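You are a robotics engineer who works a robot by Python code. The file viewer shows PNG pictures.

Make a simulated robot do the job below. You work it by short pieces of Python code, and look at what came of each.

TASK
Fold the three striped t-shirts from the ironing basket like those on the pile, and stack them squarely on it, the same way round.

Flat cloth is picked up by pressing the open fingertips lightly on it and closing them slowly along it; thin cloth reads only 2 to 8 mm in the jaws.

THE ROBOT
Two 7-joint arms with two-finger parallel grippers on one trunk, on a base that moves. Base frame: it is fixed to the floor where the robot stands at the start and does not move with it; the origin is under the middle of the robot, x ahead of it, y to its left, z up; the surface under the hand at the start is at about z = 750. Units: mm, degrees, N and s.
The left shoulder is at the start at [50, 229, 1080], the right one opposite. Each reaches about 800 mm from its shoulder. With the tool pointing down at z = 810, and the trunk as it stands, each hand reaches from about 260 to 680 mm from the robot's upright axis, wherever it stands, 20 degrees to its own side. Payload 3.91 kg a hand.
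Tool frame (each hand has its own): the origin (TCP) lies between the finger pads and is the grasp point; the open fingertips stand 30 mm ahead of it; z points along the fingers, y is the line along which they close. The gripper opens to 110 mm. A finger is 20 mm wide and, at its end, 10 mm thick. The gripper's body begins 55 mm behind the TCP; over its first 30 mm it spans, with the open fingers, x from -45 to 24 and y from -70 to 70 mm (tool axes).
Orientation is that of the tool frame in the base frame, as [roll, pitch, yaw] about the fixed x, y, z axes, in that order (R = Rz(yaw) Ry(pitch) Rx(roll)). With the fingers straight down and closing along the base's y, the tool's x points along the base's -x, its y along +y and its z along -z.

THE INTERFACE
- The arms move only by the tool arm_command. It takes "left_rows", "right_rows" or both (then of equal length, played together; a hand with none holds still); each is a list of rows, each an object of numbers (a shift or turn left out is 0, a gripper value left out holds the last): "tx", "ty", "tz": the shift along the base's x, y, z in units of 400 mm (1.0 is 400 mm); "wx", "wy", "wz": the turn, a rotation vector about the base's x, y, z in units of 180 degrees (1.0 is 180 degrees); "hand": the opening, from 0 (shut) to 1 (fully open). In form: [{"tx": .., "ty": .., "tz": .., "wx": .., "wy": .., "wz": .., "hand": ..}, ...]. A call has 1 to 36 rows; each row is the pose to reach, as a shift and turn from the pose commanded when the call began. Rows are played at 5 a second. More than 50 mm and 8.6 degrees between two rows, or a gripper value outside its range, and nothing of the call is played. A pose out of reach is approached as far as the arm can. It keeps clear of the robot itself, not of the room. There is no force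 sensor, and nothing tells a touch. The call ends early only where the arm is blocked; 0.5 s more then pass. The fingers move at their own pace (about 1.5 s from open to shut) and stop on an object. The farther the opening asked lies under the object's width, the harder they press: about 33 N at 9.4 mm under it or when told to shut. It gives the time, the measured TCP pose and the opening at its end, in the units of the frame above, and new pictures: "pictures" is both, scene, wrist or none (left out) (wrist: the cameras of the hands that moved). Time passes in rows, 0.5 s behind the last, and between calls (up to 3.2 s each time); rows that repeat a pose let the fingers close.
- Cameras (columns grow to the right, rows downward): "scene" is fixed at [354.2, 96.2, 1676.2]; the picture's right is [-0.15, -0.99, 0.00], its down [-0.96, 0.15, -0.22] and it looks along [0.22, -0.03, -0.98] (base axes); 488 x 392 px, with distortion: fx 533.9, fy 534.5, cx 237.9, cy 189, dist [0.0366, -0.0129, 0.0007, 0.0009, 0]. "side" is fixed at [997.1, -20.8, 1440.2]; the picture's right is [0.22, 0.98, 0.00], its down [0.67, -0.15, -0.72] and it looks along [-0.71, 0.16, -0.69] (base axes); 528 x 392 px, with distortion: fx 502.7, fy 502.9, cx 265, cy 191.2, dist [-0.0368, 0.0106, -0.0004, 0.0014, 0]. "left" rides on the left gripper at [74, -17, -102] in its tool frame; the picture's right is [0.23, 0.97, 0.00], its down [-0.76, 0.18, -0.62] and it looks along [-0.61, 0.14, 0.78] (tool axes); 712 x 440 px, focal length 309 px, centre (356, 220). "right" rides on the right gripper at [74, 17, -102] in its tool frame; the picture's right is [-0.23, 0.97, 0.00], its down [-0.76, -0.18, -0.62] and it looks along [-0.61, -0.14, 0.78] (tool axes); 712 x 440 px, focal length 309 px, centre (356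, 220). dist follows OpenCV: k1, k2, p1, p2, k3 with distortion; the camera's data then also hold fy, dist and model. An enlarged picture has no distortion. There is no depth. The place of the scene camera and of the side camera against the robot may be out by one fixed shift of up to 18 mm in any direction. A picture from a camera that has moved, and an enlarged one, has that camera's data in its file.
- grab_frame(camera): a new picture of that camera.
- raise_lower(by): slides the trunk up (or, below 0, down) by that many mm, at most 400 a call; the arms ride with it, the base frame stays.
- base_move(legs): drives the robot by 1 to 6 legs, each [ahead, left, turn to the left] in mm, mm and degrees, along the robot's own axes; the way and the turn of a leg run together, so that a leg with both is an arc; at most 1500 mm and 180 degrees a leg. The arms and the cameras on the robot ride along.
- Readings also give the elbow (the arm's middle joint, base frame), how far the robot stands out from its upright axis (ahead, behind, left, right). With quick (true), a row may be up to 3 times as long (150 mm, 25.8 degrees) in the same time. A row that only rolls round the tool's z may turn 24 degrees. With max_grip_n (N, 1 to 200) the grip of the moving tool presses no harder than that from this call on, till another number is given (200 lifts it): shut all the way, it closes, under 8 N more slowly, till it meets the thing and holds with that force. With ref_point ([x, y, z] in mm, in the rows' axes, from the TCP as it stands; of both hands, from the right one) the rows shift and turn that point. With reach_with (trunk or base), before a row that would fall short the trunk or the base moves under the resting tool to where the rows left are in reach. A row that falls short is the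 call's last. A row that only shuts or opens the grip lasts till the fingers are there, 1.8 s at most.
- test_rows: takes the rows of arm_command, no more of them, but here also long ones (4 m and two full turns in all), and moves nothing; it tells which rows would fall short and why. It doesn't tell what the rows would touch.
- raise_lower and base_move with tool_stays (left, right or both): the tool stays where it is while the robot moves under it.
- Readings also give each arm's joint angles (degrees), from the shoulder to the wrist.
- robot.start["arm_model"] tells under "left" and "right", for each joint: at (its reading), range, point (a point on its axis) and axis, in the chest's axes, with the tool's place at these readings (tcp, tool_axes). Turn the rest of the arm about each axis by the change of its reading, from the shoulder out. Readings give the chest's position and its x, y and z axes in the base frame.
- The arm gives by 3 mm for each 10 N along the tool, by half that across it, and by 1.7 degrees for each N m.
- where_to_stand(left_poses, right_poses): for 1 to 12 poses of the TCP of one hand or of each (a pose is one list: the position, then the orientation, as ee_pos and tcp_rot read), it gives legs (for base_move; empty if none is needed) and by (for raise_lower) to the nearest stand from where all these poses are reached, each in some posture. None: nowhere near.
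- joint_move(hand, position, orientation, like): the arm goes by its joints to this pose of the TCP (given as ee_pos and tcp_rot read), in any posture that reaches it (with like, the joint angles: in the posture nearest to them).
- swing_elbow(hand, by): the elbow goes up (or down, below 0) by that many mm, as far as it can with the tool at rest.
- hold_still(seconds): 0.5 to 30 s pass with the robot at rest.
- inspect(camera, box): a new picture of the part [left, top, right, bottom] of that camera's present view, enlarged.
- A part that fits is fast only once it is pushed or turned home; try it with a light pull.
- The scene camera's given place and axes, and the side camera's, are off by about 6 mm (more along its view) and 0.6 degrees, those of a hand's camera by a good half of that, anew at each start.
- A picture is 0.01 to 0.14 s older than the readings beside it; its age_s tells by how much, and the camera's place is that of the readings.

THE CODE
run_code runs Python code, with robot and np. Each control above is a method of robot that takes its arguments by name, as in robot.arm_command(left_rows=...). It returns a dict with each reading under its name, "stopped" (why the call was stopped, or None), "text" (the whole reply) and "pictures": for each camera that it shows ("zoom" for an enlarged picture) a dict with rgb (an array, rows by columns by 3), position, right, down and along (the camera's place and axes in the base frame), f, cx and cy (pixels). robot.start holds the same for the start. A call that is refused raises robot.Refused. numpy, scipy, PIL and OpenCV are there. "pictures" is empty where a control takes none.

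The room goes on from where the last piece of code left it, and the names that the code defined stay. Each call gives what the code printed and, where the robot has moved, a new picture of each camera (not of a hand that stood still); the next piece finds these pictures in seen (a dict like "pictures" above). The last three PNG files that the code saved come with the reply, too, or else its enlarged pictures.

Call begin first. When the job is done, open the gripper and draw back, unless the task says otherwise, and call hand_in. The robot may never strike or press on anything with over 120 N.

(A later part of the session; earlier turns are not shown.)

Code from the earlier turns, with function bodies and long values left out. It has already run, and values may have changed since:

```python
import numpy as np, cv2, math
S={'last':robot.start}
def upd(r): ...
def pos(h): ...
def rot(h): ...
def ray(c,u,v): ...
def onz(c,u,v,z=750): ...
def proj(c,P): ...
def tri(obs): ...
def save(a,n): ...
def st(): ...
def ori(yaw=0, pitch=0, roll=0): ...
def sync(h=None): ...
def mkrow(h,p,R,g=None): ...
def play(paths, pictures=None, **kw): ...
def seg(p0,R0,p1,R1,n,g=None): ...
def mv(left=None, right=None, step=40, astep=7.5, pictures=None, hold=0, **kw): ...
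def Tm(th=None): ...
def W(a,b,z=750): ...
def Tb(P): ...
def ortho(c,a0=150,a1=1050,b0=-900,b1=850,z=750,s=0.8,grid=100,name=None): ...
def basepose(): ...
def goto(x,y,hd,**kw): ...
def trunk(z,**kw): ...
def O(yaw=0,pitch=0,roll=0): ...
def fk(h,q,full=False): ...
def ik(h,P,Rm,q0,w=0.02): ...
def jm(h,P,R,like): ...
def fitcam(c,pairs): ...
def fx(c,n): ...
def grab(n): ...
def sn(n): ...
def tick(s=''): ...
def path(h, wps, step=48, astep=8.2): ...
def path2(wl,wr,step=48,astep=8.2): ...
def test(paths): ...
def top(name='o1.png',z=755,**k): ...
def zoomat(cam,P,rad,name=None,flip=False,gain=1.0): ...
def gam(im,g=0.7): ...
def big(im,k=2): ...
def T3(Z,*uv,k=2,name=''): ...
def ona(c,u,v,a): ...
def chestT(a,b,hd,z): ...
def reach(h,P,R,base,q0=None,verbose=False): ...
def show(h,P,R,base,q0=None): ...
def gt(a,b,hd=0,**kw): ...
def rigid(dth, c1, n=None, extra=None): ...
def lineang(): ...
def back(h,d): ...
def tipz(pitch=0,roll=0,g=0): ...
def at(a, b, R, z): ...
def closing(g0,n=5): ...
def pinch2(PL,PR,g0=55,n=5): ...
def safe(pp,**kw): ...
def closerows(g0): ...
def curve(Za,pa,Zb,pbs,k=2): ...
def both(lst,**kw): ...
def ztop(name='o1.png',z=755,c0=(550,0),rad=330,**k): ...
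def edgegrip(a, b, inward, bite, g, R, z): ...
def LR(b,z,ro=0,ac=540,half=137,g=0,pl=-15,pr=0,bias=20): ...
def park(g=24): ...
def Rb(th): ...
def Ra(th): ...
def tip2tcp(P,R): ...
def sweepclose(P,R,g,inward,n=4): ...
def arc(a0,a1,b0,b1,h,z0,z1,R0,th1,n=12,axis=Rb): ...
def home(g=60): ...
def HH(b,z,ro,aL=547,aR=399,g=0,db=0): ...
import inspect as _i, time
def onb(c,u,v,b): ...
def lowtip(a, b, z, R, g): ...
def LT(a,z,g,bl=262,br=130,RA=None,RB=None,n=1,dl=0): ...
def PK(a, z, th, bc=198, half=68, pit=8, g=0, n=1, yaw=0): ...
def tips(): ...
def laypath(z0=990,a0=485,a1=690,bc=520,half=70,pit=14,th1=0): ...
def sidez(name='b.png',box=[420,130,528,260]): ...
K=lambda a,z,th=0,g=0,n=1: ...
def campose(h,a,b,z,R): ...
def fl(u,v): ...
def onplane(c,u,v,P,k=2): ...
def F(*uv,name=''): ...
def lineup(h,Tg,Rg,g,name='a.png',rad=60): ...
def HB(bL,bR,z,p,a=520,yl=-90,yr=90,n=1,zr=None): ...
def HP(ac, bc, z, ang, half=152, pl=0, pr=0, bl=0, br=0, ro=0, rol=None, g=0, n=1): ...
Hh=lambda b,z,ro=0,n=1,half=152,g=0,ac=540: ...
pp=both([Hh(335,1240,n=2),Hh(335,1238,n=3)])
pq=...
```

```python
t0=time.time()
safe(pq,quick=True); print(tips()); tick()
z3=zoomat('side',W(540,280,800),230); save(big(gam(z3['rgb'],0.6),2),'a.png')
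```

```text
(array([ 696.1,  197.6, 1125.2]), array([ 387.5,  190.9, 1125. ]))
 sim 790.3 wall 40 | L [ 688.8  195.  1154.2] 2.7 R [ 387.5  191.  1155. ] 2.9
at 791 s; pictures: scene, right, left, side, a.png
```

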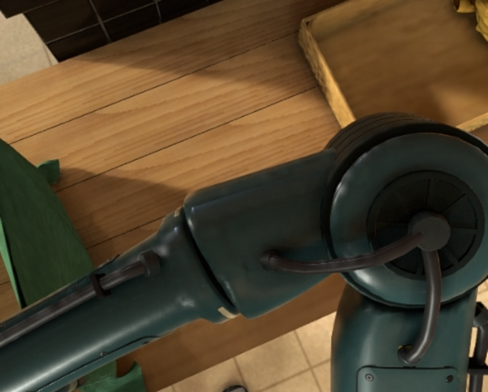

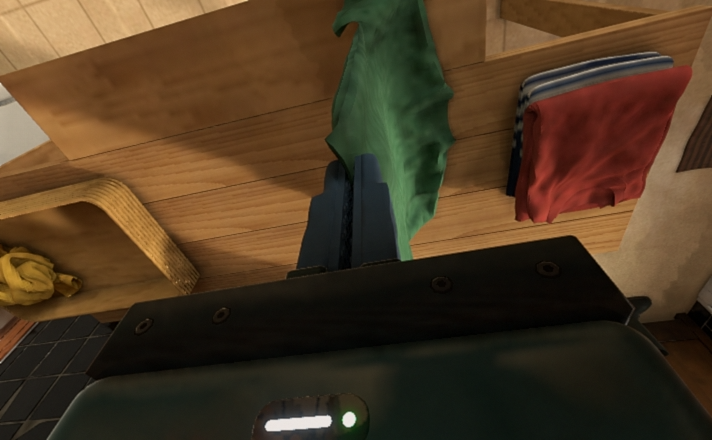

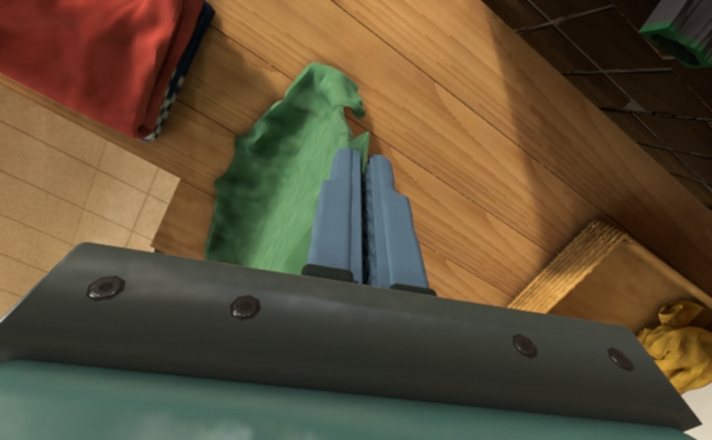

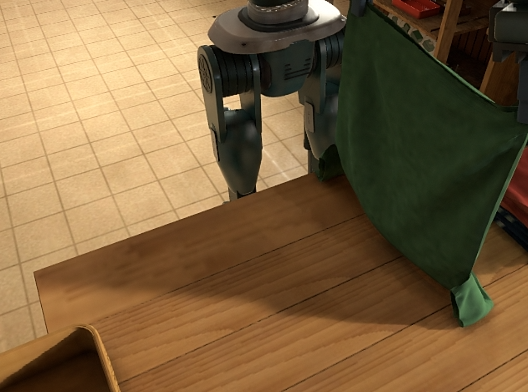

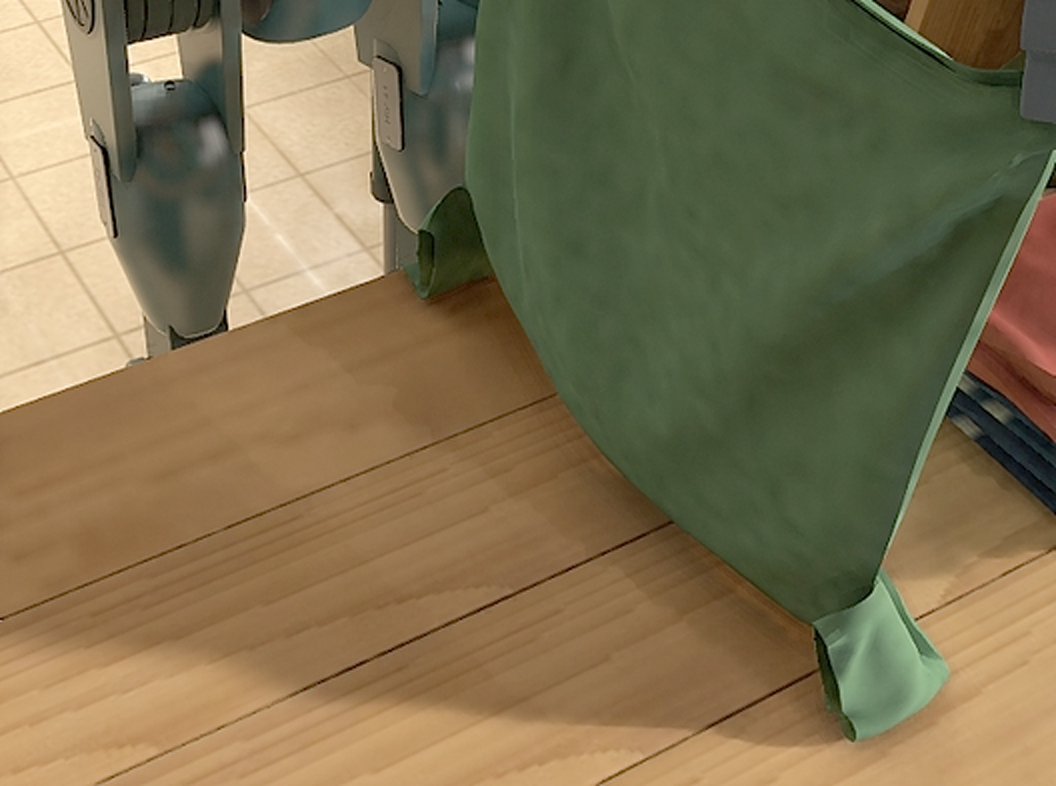

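```python
t0=time.time()
gt(76,90,0,tool_stays='both'); print(tips()); tick()
pp=both([Hh(140,1078,5),Hh(90,1030,10),Hh(38,982,15)])
safe(pp); print(tips()); tick()
```

```text
base [ 52.9 108.7  15.2] table [79.2 91.3]
(array([ 694.7,  200.5, 1125.8]), array([ 387.5,  193.9, 1125.1]))
 sim 795.8 wall 65 | L [ 687.4  197.8 1154.8] 2.7 R [ 387.5  193.8 1155.1] 2.9
Traceback (most recent call last):
  File "code164", line 4, in <module>
    safe(pp); print(tips()); tick()
    ~~~~^^^^
  File "code52", line 6, in safe
    if 'short' in tx: raise RuntimeError('NOT PLAYED: '+tx)
                      ^^^^^^^^^^^^^^^^^^^^^^^^^^^^^^^^^^^^^
RuntimeError: NOT PLAYED: left hand would fall short: row 6 (row 6: joint 2 at its end (1 is at the shoulder); short by 5.0 mm and 0.0 degrees; no clear posture reaches the last pose from here; it does with the base 0.0 mm ahead and -100.0 to the left; it does with the tool turned by [-5.0, -28.0, -9.0] degrees about the base axes; with reach_with the robot looks for a place from which the rows are in reach)
at 796 s; pictures: scene, side
```

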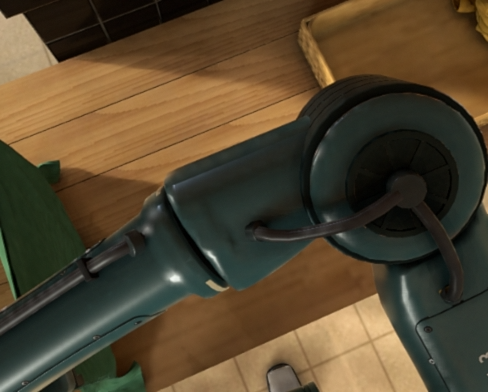

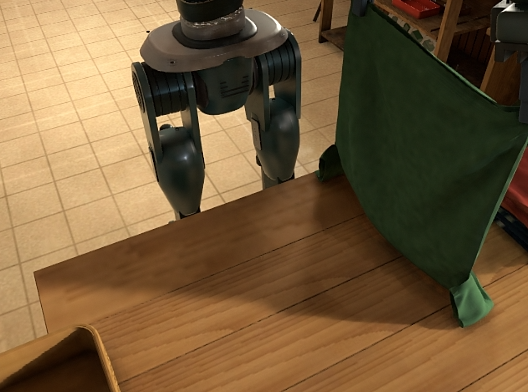

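```python
t0=time.time()
pp=both([Hh(140,1078,4),Hh(95,1035,8),Hh(62,1003,12)])
safe(pp); print(tips()); tick()
gt(76,-45,0,tool_stays='both'); print(tips()); tick()
pp=both([Hh(10,955,16),Hh(-40,908,20)])
safe(pp); print(tips()); tick()
```

```text
(array([ 691.6,   61.6, 1003.4]), array([ 390. ,   64.8, 1003.4]))
 sim 798.5 wall 19 | L [ 684.3   55.8 1031.9] 2.7 R [ 390.    58.5 1032.7] 2.9
base [ 82.  -20.4  15.1] table [ 73.9 -40.9]
(array([ 689.1,   67.1, 1003.4]), array([ 389.3,   67.6, 1004.6]))
 sim 802.2 wall 52 | L [ 681.9   61.3 1031.9] 2.7 R [ 389.3   61.3 1033.9] 2.9
(array([693.4, -39.1, 912. ]), array([385.6, -41.4, 912.7]))
 sim 804.7 wall 80 | L [686.  -46.6 940.1] 2.7 R [385.7 -51.7 940.9] 2.9
at 805 s; pictures: scene, right, left, side
```

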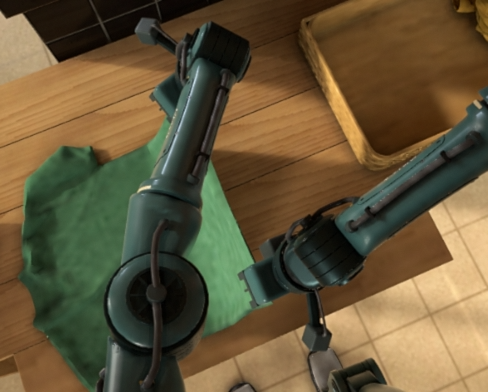

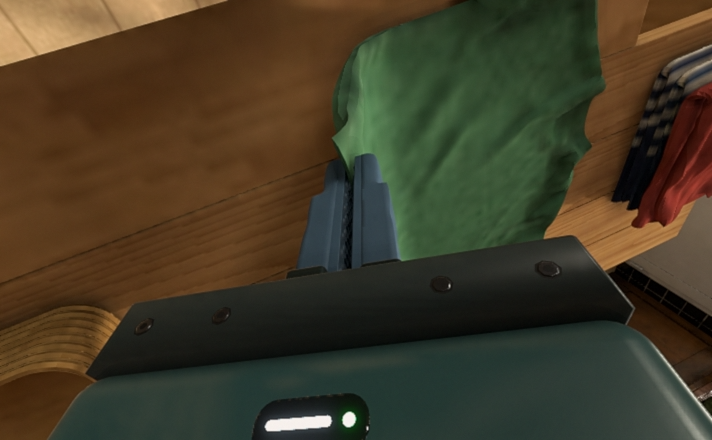

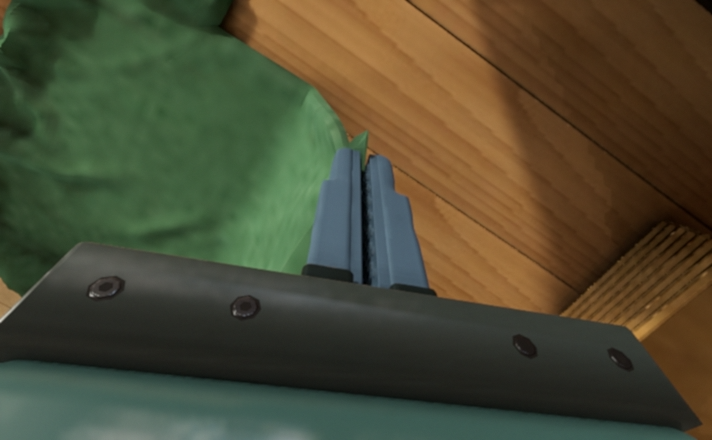

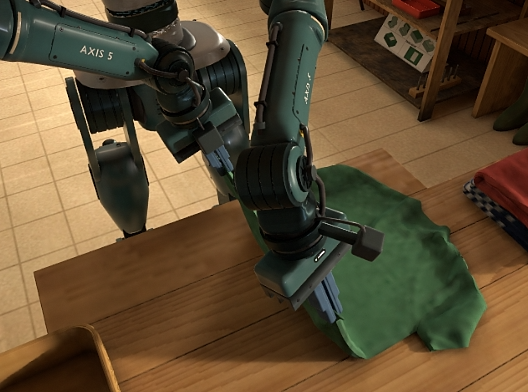

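```python
t0=time.time()
gt(74,-165,0,tool_stays='both'); trunk(1180,tool_stays='both'); print(tips()); tick()
pp=both([Hh(-80,865,24),Hh(-115,820,28),Hh(-140,785,30),Hh(-160,768,32,half=155,n=2)])
safe(pp); print(tips()); tick()
```

```text
base [ 111.2 -142.6   14.9] table [  70.5 -166.5]
(array([692.6, -39.3, 911.2]), array([386.4, -40.4, 912. ]))
 sim 810.7 wall 80 | L [685.2 -46.8 939.3] 2.7 R [386.4 -50.7 940.2] 2.9
Traceback (most recent call last):
  File "code166", line 4, in <module>
    safe(pp); print(tips()); tick()
    ~~~~^^^^
  File "code52", line 6, in safe
    if 'short' in tx: raise RuntimeError('NOT PLAYED: '+tx)
                      ^^^^^^^^^^^^^^^^^^^^^^^^^^^^^^^^^^^^^
RuntimeError: NOT PLAYED: left hand would fall short: row 5, 6, 7 (row 5: joint 2 at its end (1 is at the shoulder); short by 4.0 mm and 0.0 degrees; the last pose is in reach with the trunk moved by -150.0 mm; with reach_with the robot looks for a place from which the rows are in reach)
at 811 s; pictures: scene, side
```

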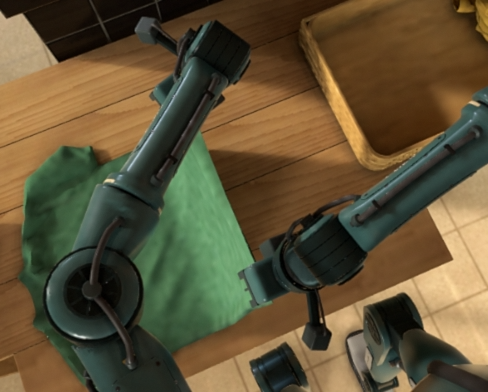

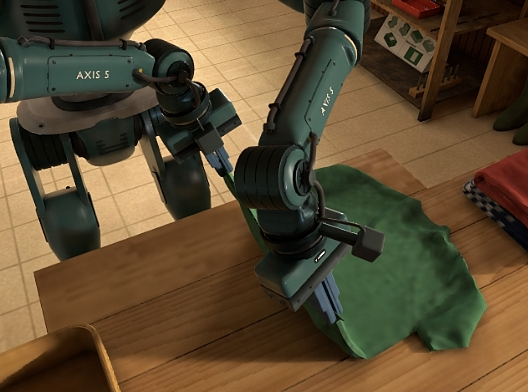

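```python
t0=time.time()
Hk=lambda b,z,ro,rol,pl=-15,n=1,half=152,g=0: HP(540,b,z,-90,half,pl,0,20,0,ro,rol=rol,g=g,n=n)
pp=both([Hk(-80,865,24,6,-17),Hk(-115,820,28,4,-19),Hk(-140,785,30,2,-20),Hk(-160,768,32,0,-20,half=155,n=2)])
safe(pp); print(tips()); tick()
```

```text
(array([ 695.9, -159.3,  770.8]), array([ 384. , -161.5,  765.1]))
 sim 813.6 wall 43 | L [ 686.3 -163.   799. ] 2.7 R [ 383.9 -177.4  790.6] 2.9
at 814 s; pictures: scene, right, left, side
```

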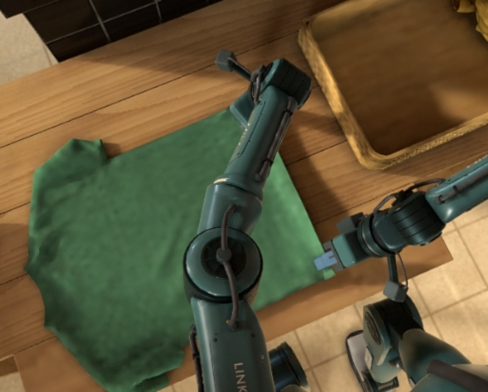

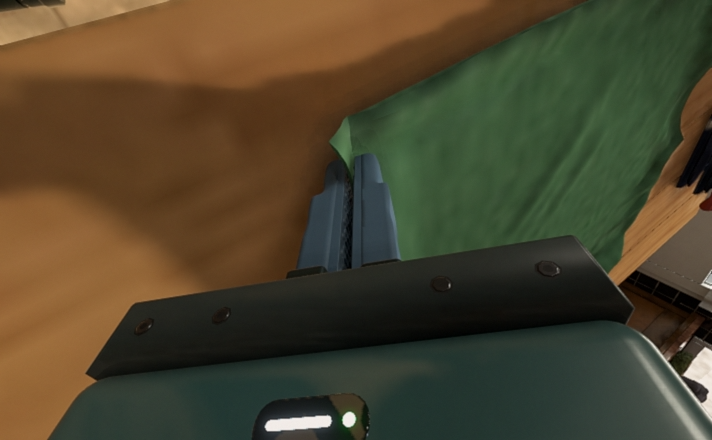

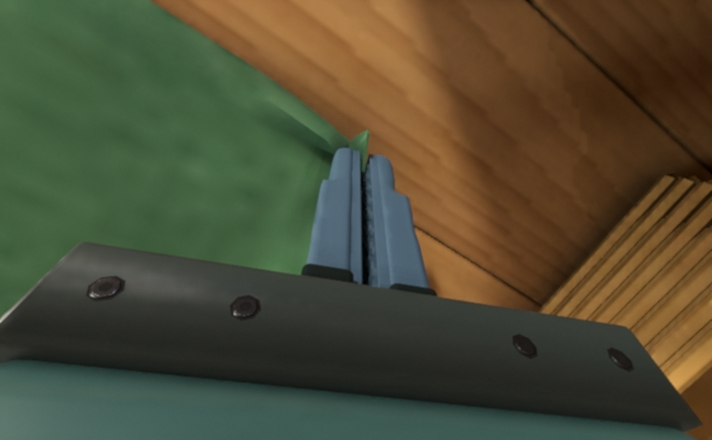

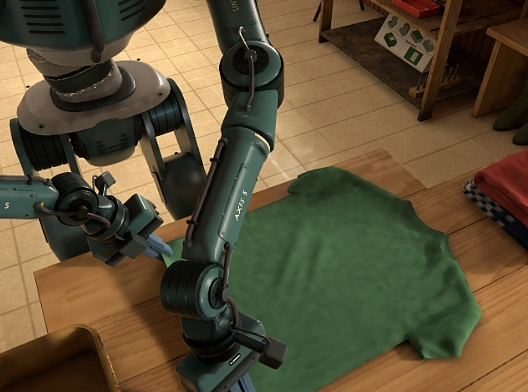

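```python
t0=time.time()
pp=both([Hk(-166,770,32,0,-20,half=155,g=14),Hk(-176,773,32,0,-20,half=155,g=28),Hk(-188,782,30,0,-20,half=155,g=32),Hk(-190,840,20,0,-20,half=155,g=40),Hk(-170,930,10,0,-15,half=155,g=40)])
safe(pp)
pp=both([((W(600,20,1020),O(-110,0),40),(W(380,-330,1000),O(10,0),40)),((W(430,170,1050),O(-40,0),40),(W(400,-480,1050),O(20,0),40))])
safe(pp)
gt(-60,-100,0)
pp=both([((W(250,330,1050),O(-40,0),40),(W(280,-450,1050),O(20,0),40))]); safe(pp)
top(); z3=zoomat('side',W(540,120,760),290); save(big(gam(z3['rgb'],0.7),2),'a.png'); tick()
```

```text
base [ -28.9 -112.1   15.6] table [ -56.9 -100.8]
 sim 822.8 wall 30 | L [ 248.8  329.7 1051.1] 39.9 R [ 278.8 -450.9 1050.4] 40.6
at 823 s; pictures: scene, right, left, side, o1.png, a.png
```

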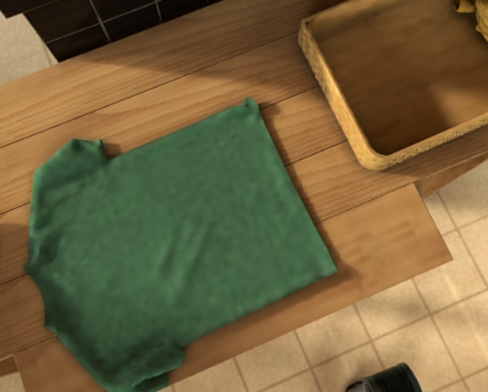

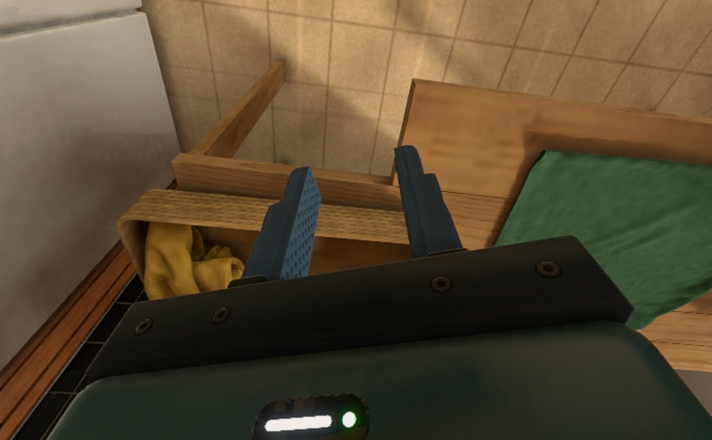

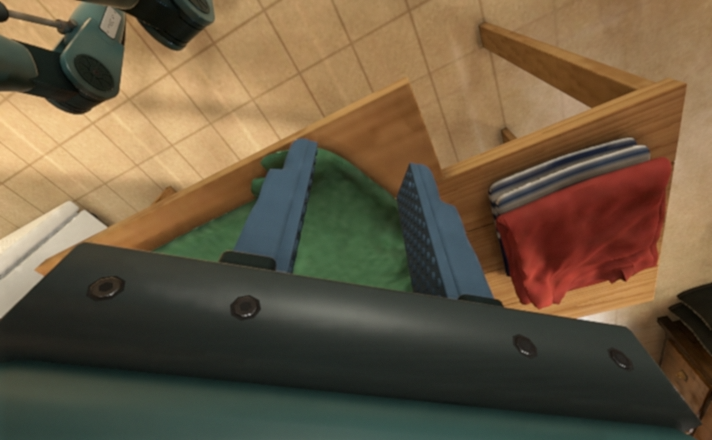

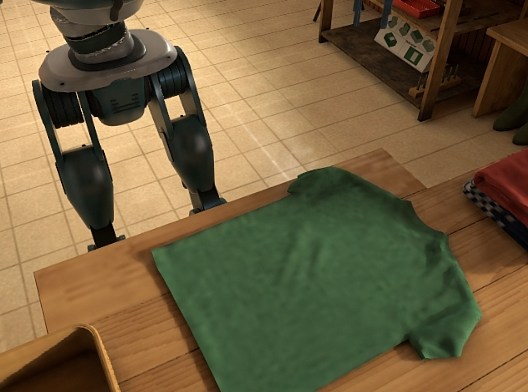

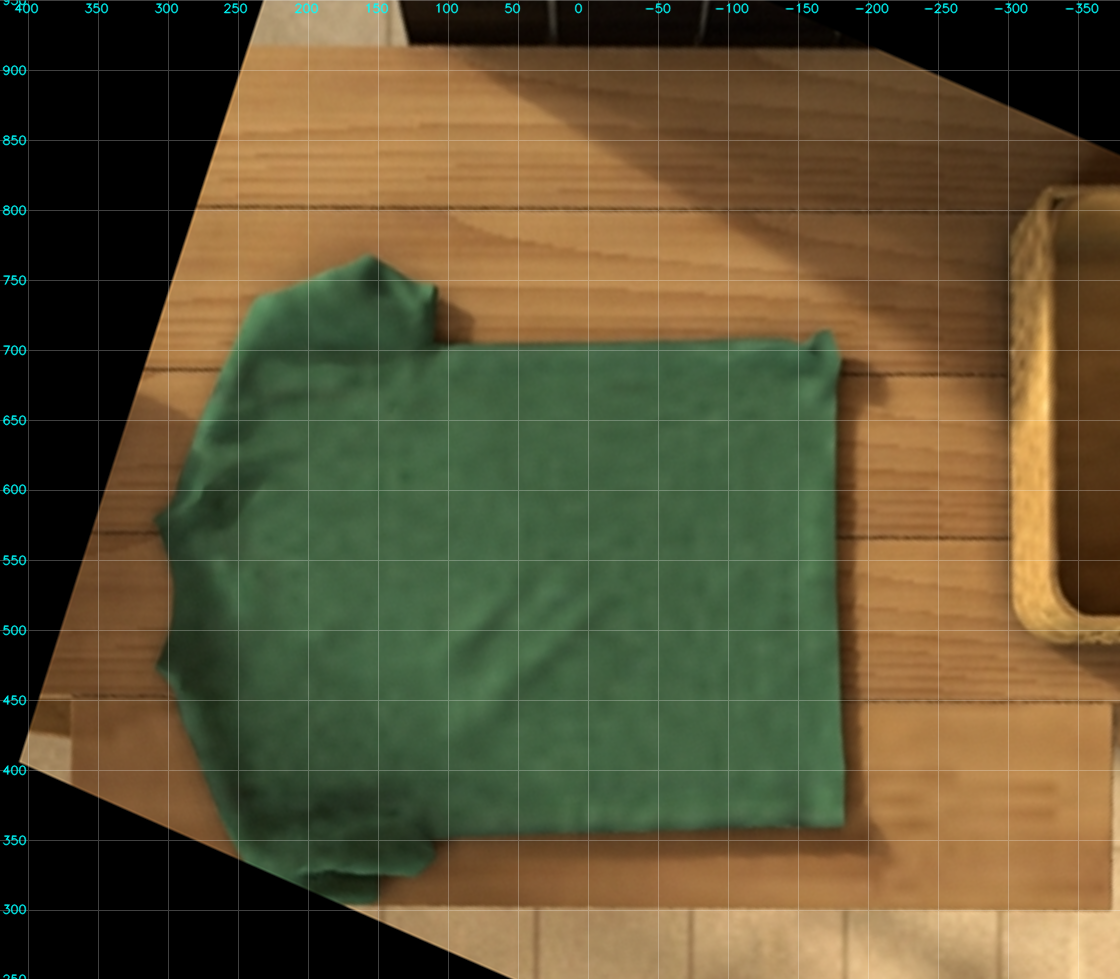

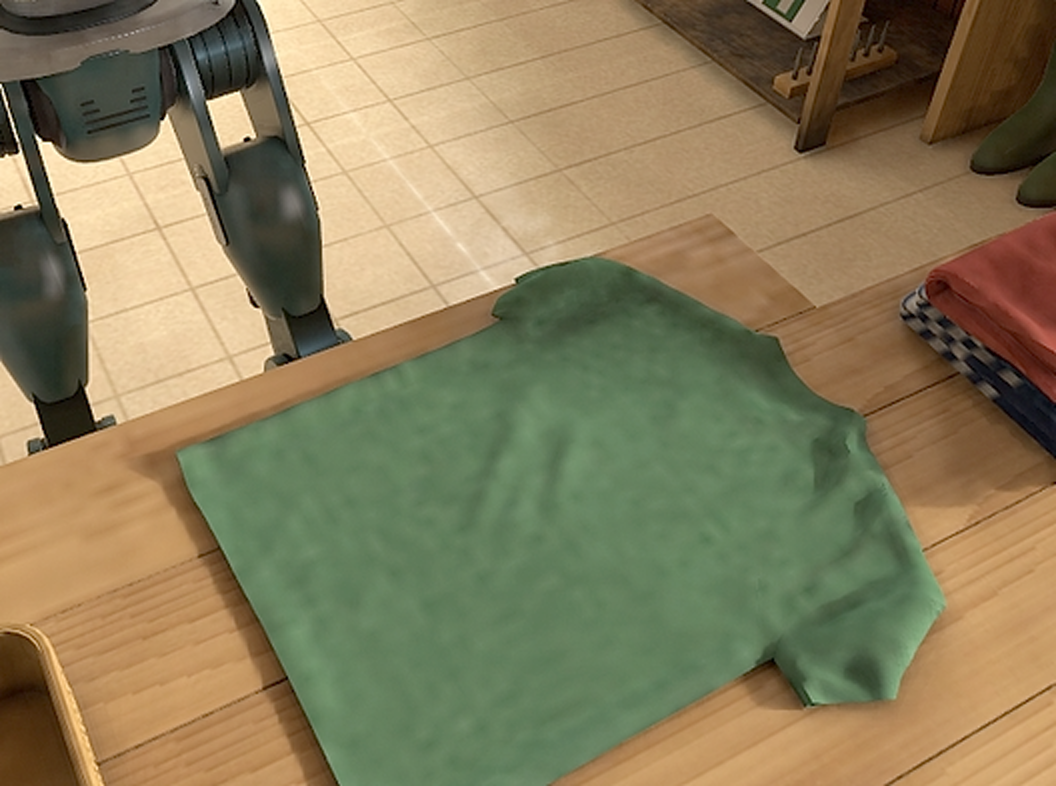

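```python
t0=time.time()
gt(-20,120,0)
Rr_=O(20,5); Pr_=campose('right',215,110,930,Rr_); print(Tb(Pr_))
Rl_=O(-60,0)
pp=both([((W(400,470,1050),O(-40,0),40),(Pr_,Rr_,110))]); safe(pp)
zr=zoomat('right',W(325,170,760),80); save(big(gam(zr['rgb'][::-1,::-1],0.6),2),'a.png')
zs=zoomat('side',W(745,170,760),80); save(big(gam(zs['rgb'],0.7),2),'b.png')
zc=zoomat('scene',W(745,170,760),80); save(big(gam(zc['rgb'],0.7),2),'c.png'); tick()
```

```text
base [-55.  113.1  15. ] table [-23.9 123.5]
[298.4 122.3 834.8]
 sim 828.4 wall 18 | L [ 401.4  469.6 1049.2] 39.9 R [298.7 124.9 835.4] 110.0
at 828 s; pictures: scene, right, left, side, a.png, b.png, c.png
```

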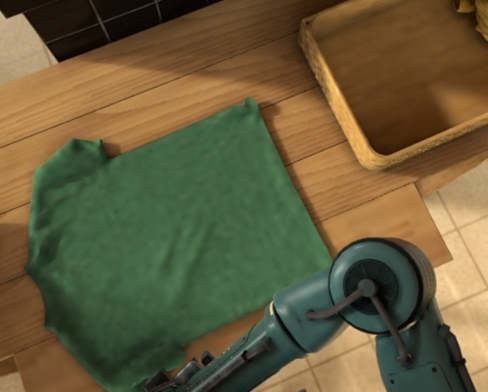

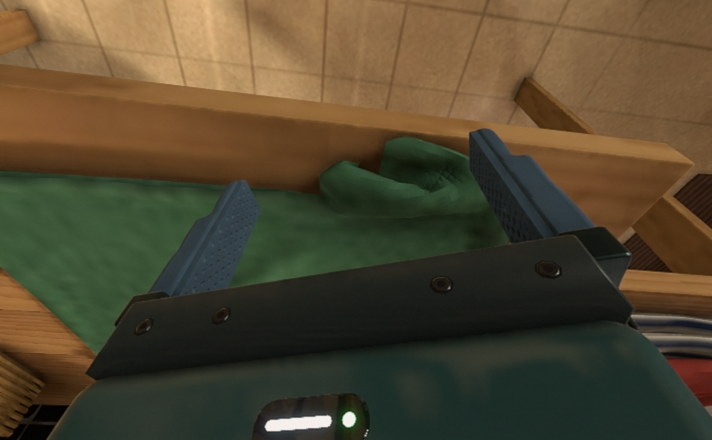

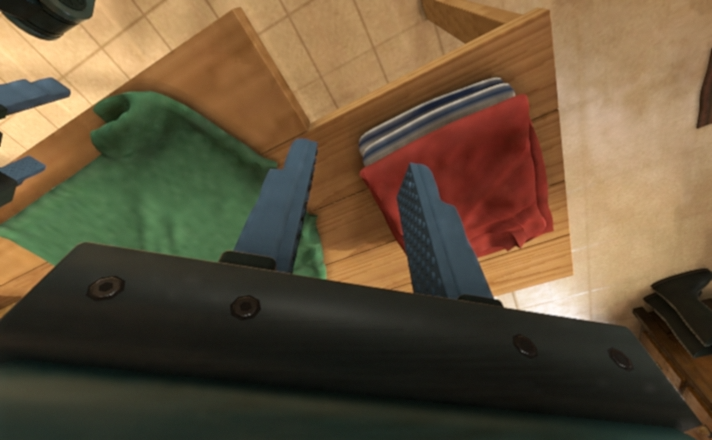

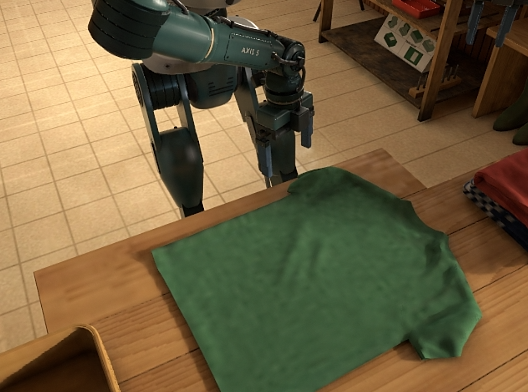

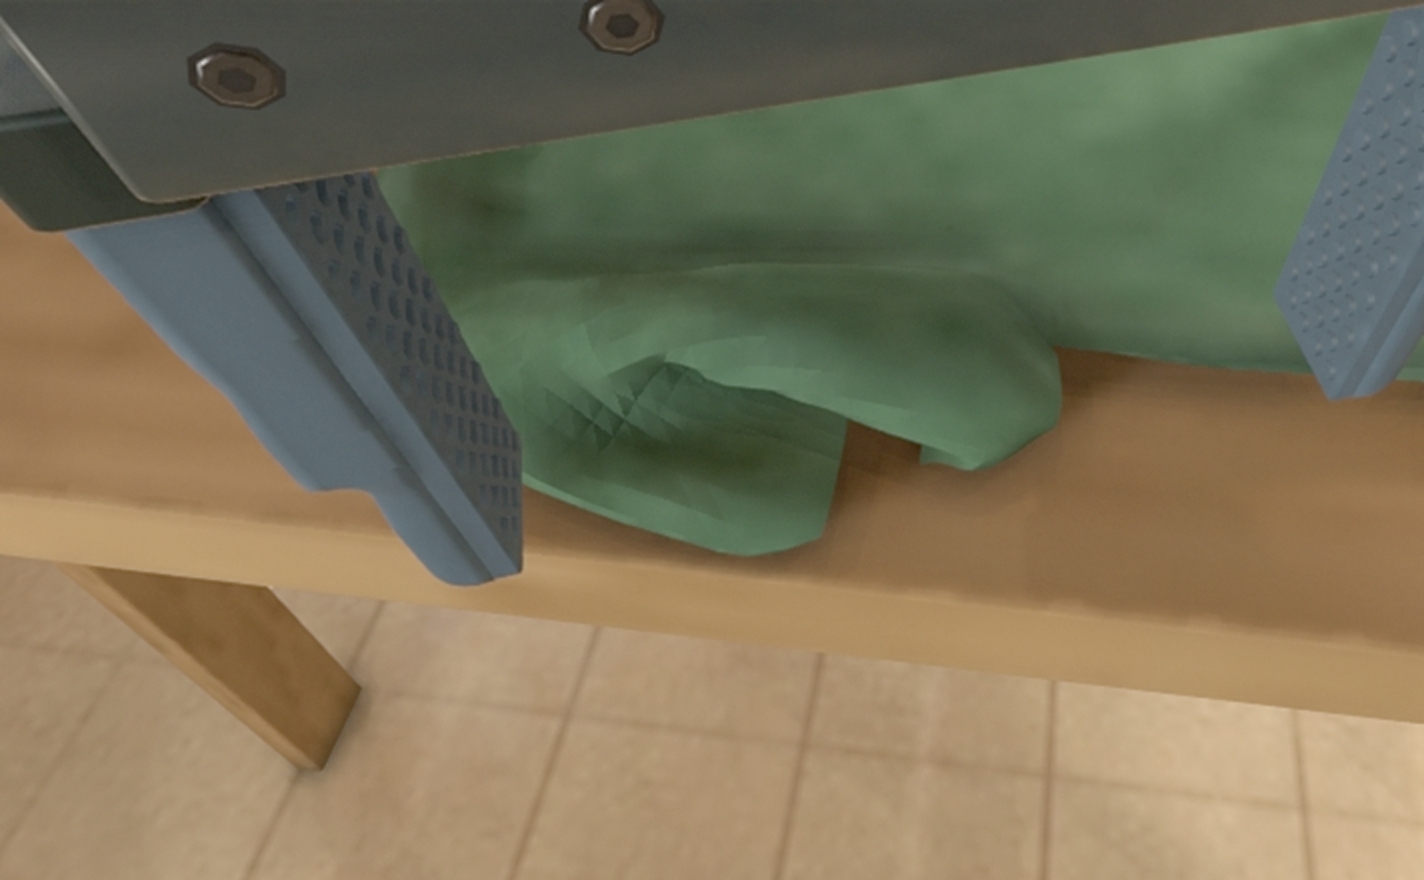

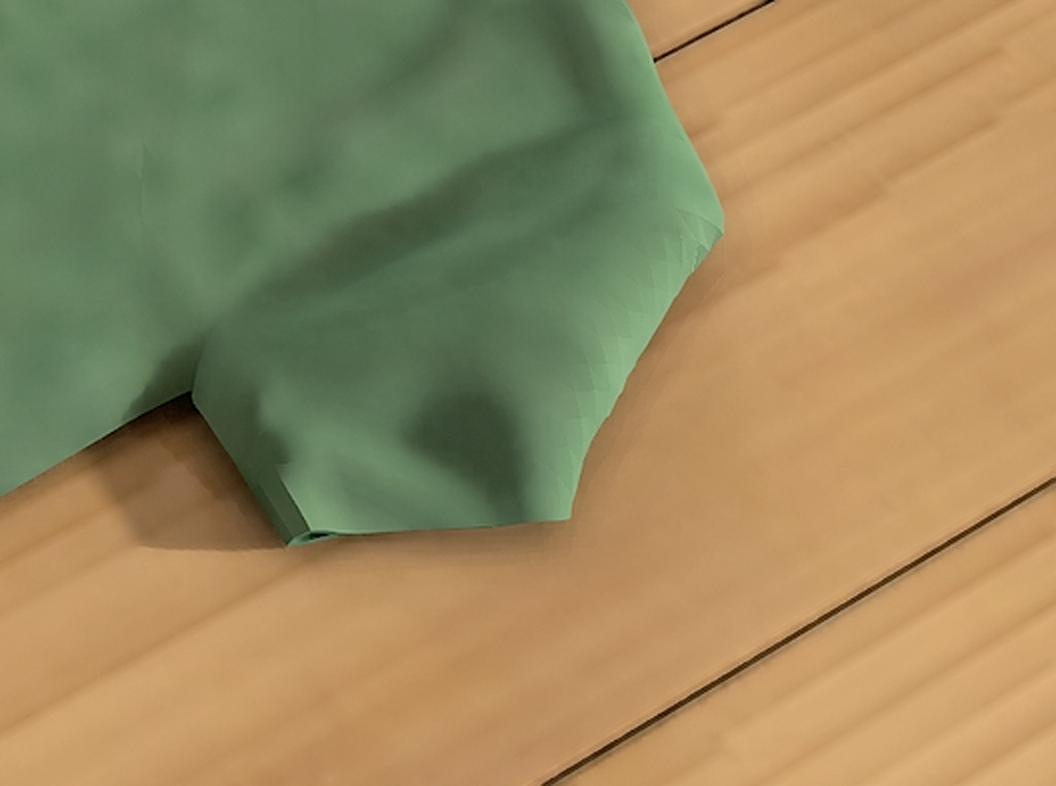

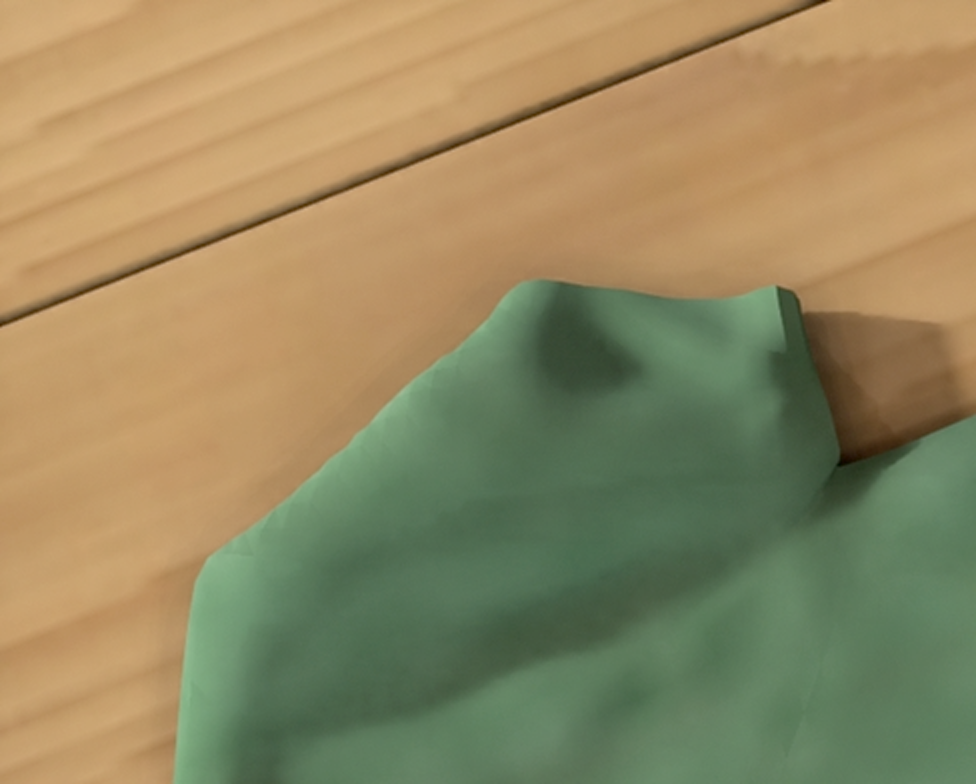

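```python
t0=time.time()
Rg=O(20,0)
safe({'right':path('right',[(W(311,166,830),Rg,0,6),(W(311,166,795),Rg,0),(W(311,166,782),Rg,0,3),(W(304,178,782),Rg,0),(W(296,189,782),Rg,0),(W(286,199,783),Rg,0),(W(278,204,800),Rg,0),(W(270,190,840),Rg,30),(Pr_+W(-20,20,10),Rr_,110)])})
zr=zoomat('right',W(315,170,760),80); save(big(gam(zr['rgb'][::-1,::-1],0.6),2),'a.png'); tick()
```

```text
sim 832.3 wall 28 | L [ 401.1  469.2 1049.6] 39.9 R [279.2 142.7 846.1] 81.1
at 833 s; pictures: scene, right, side, a.png
```

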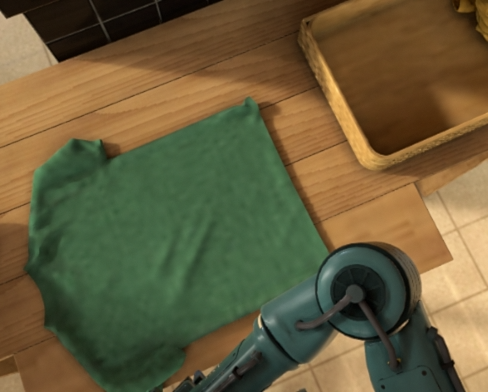

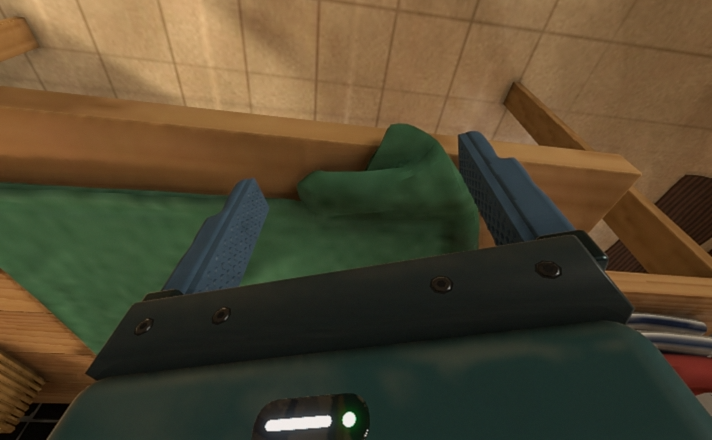

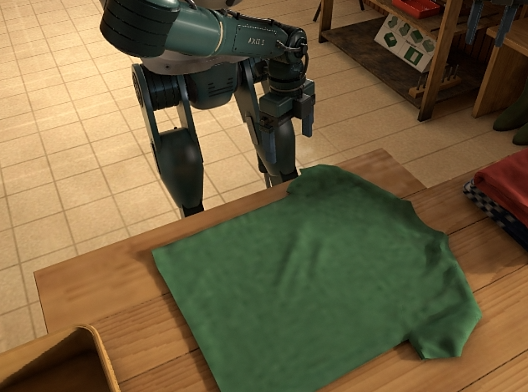

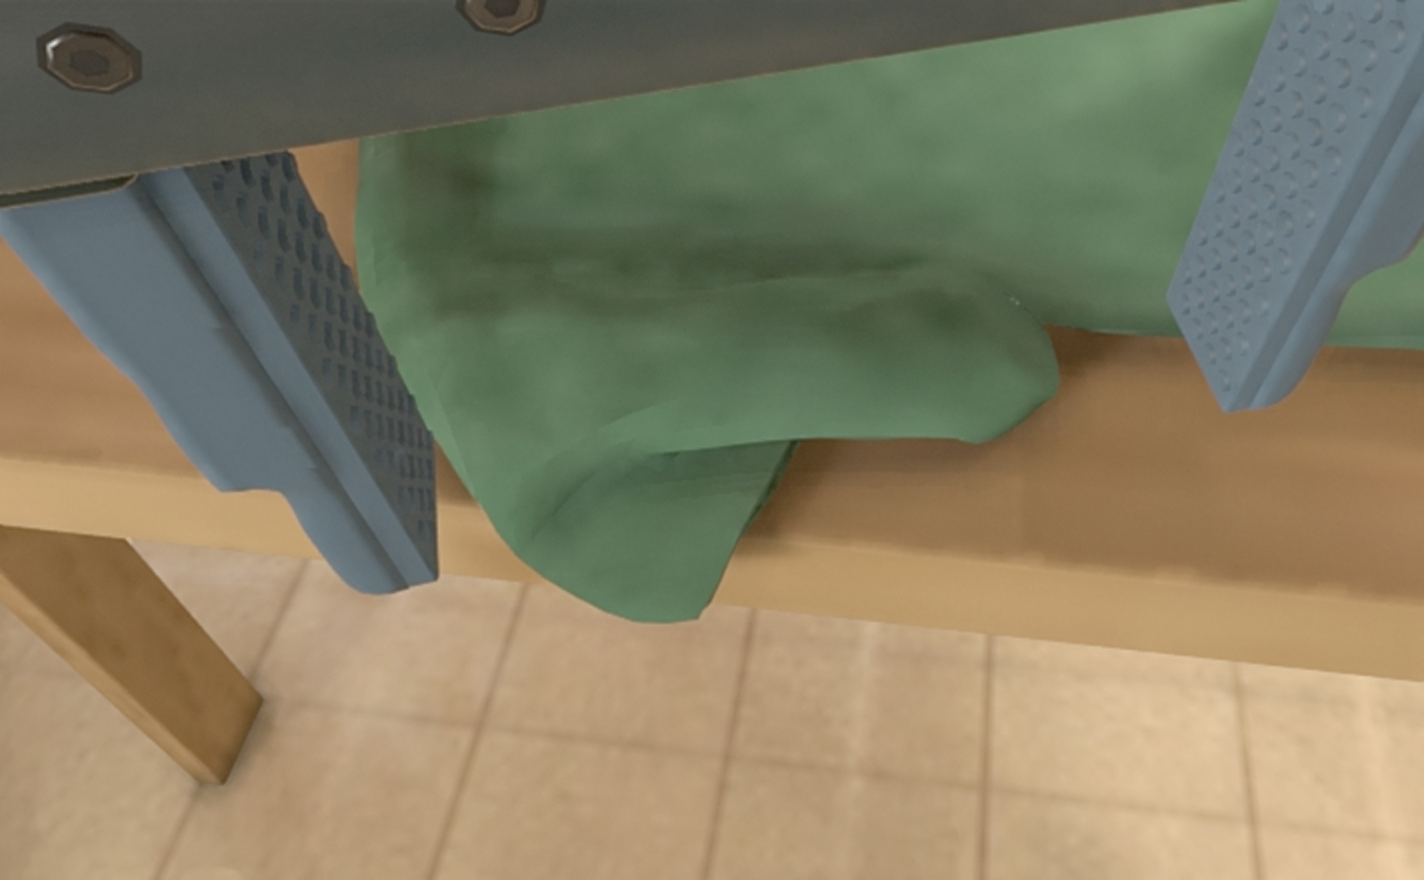

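```python
cr=grab('right')
save(gam(ortho(zr,240,420,60,290,z=756,s=4,grid=20),0.6),'a.png')
sc=S['sc']
zc=zoomat('scene',W(380,-160,755),70); save(gam(ortho(zc,320,440,-230,-90,z=755,s=5,grid=20),0.7),'b.png')
```

```text
at 833 s; pictures: a.png, b.png
```

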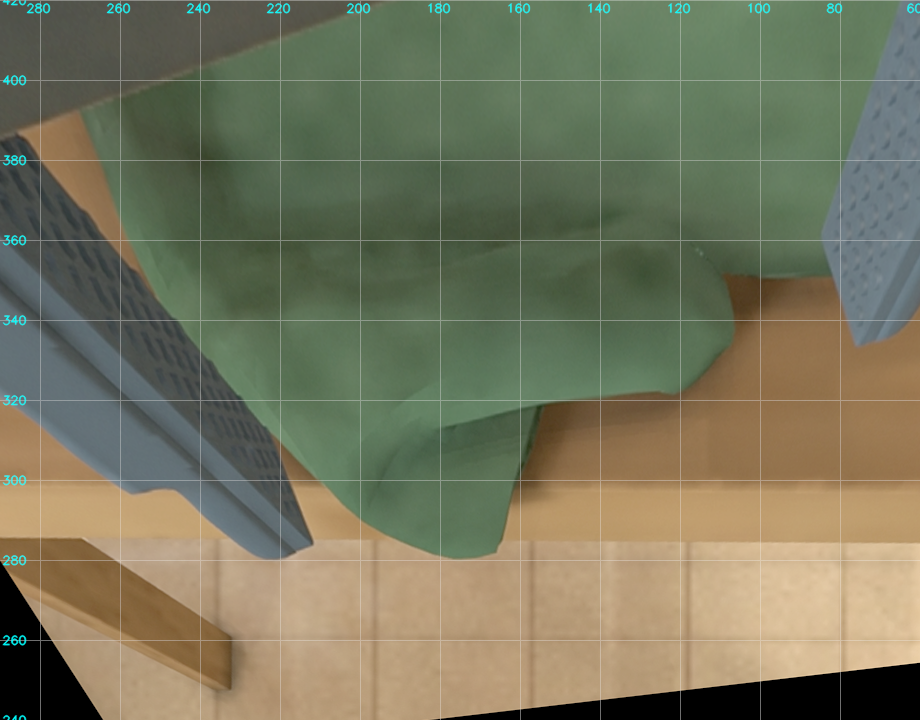

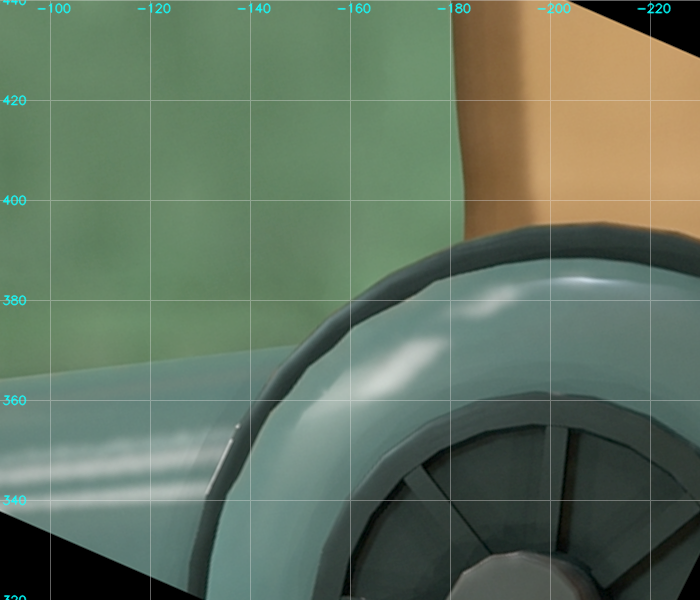

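```python
t0=time.time()
def innerfix(Pin,R,g,inward):
    y=R.apply([0,1,0]); nv=W(np.cos(np.radians(inward)),np.sin(np.radians(inward)),0)
    n=y if y@nv>0 else -y
    return np.array(Pin,float)-n*max(g,4)/2-R.apply([0,0,30])
def pinchrows(Pin,R,g,inward,up=25):
    P=innerfix(Pin,R,g,inward)
    return [(P+[0,0,up],R,g),(P+[0,0,8],R,g),(P,R,g,2)]+[(innerfix(Pin,R,g*(1-t),inward),R,g*(1-t)) for t in (0.25,0.5,0.75,1)]+[(innerfix(Pin,R,0,inward),R,0,2)]
pp=both([((W(380,440,1020),O(-55,0),40),(W(330,-60,950),O(50,0),40))]); safe(pp)
gt(-5,10,0)
RLs=Rb(-22)*O(-70,0); RRs=Rb(-5)*O(90,0)
PinL=W(304,181,752.5); PinR=W(385,-160,752)
pp=both([((innerfix(PinL,RLs,40,20)+[0,0,70],RLs,40),(innerfix(PinR,RRs,40,0)+[0,0,70],RRs,40))]); safe(pp)
print(tips()); 
pp=path2(pinchrows(PinL,RLs,40,20),pinchrows(PinR,RRs,40,0)); safe(pp); tick()
cl=grab('left'); cr=grab('right'); save(np.vstack([gam(cl['rgb']),gam(cr['rgb'])]),'a.png')
```

```text
base [-5.2  2.7 15.3] table [-4.3  4. ]
(array([286.7, 173.4, 811.1]), array([ 365.4, -159.9,  820.4]))
 sim 840.4 wall 26 | L [289.3 179.  779.9] 2.6 R [ 380.8 -159.1  782.7] 3.1
at 840 s; pictures: scene, right, left, side, a.png
```

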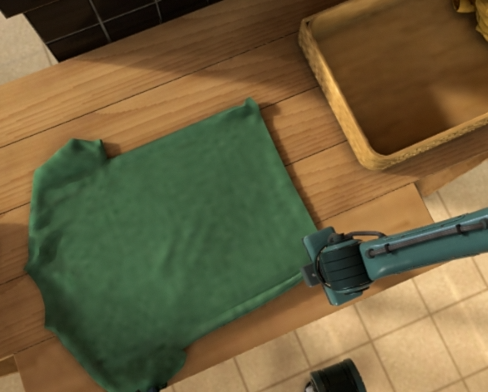

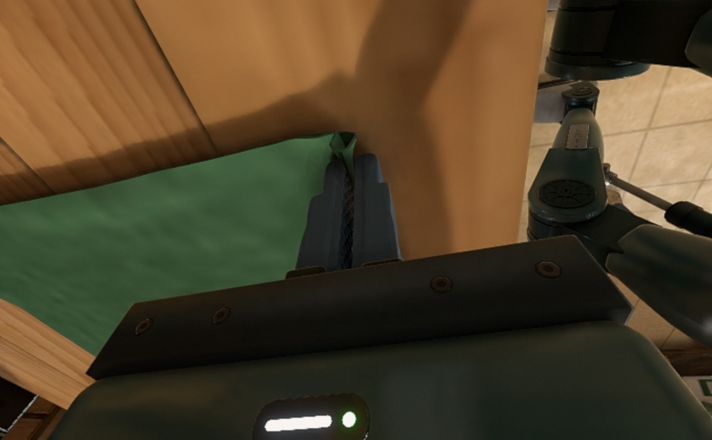

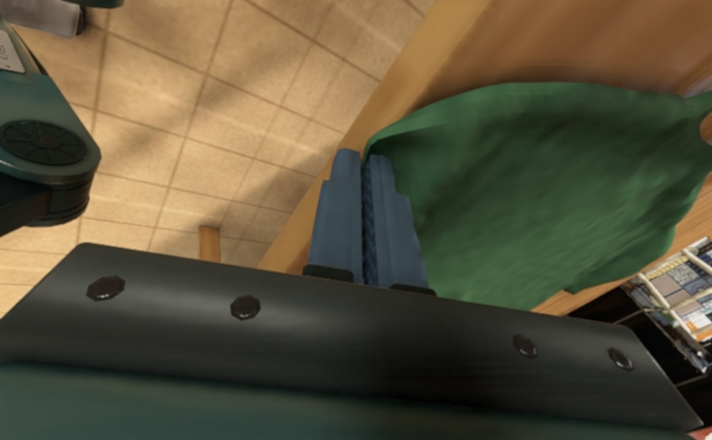

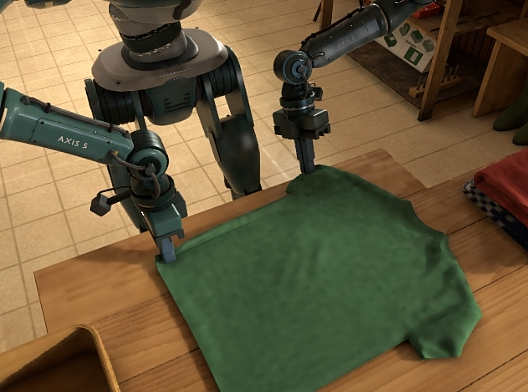

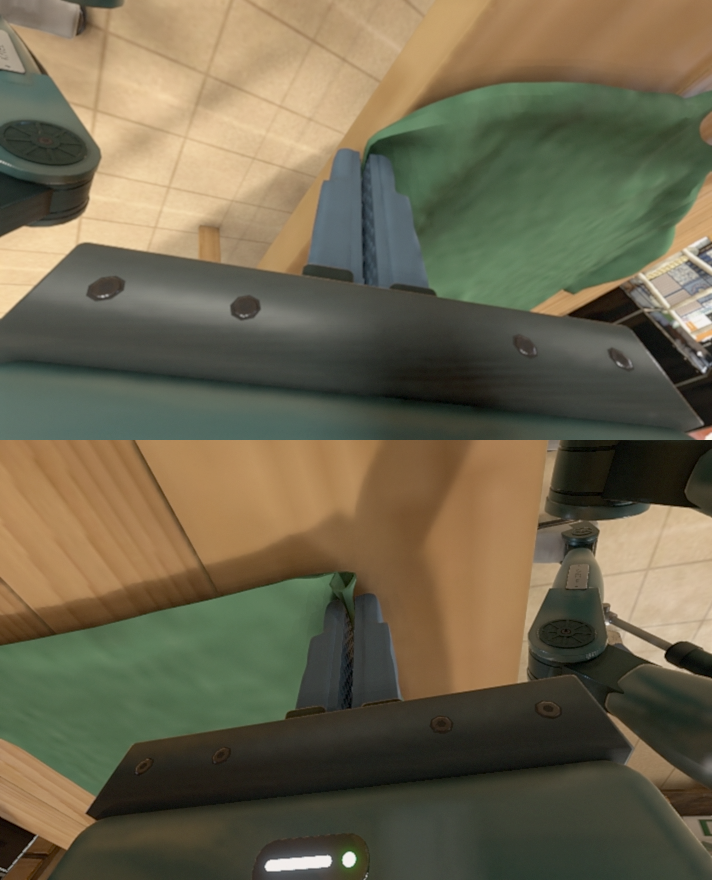

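```python
t0=time.time()
def TT(a,b,z,R,g=0,n=1): return (tip2tcp(W(a,b,z),R),R,g,n)
Lq=lambda th,yaw=-90: Rb(th)*O(yaw,0)
Rq=lambda th: Rb(th)*O(90,0)
wl=[TT(296,188,766,Lq(-22,-76)),TT(286,200,785,Lq(-22,-88),n=2),TT(302,202,825,Lq(-18)),TT(335,202,862,Lq(-12)),TT(380,202,884,Lq(-6)),TT(428,202,890,Lq(0))]
wr=[TT(384,-161,756,Rq(-5)),TT(386,-162,764,Rq(-5)),TT(393,-163,776,Rq(-2)),TT(404,-163,787,Rq(2)),TT(418,-163,793,Rq(6)),TT(432,-163,795,Rq(10))]
safe(path2(wl,wr)); tick()
z3=zoomat('side',W(430,60,800),250); save(big(gam(z3['rgb'],0.7),2),'a.png')
```

```text
sim 843.5 wall 43 | L [428.  204.3 916.9] 2.5 R [ 437.1 -161.8  825.5] 3.0
at 844 s; pictures: scene, right, left, side, a.png
```

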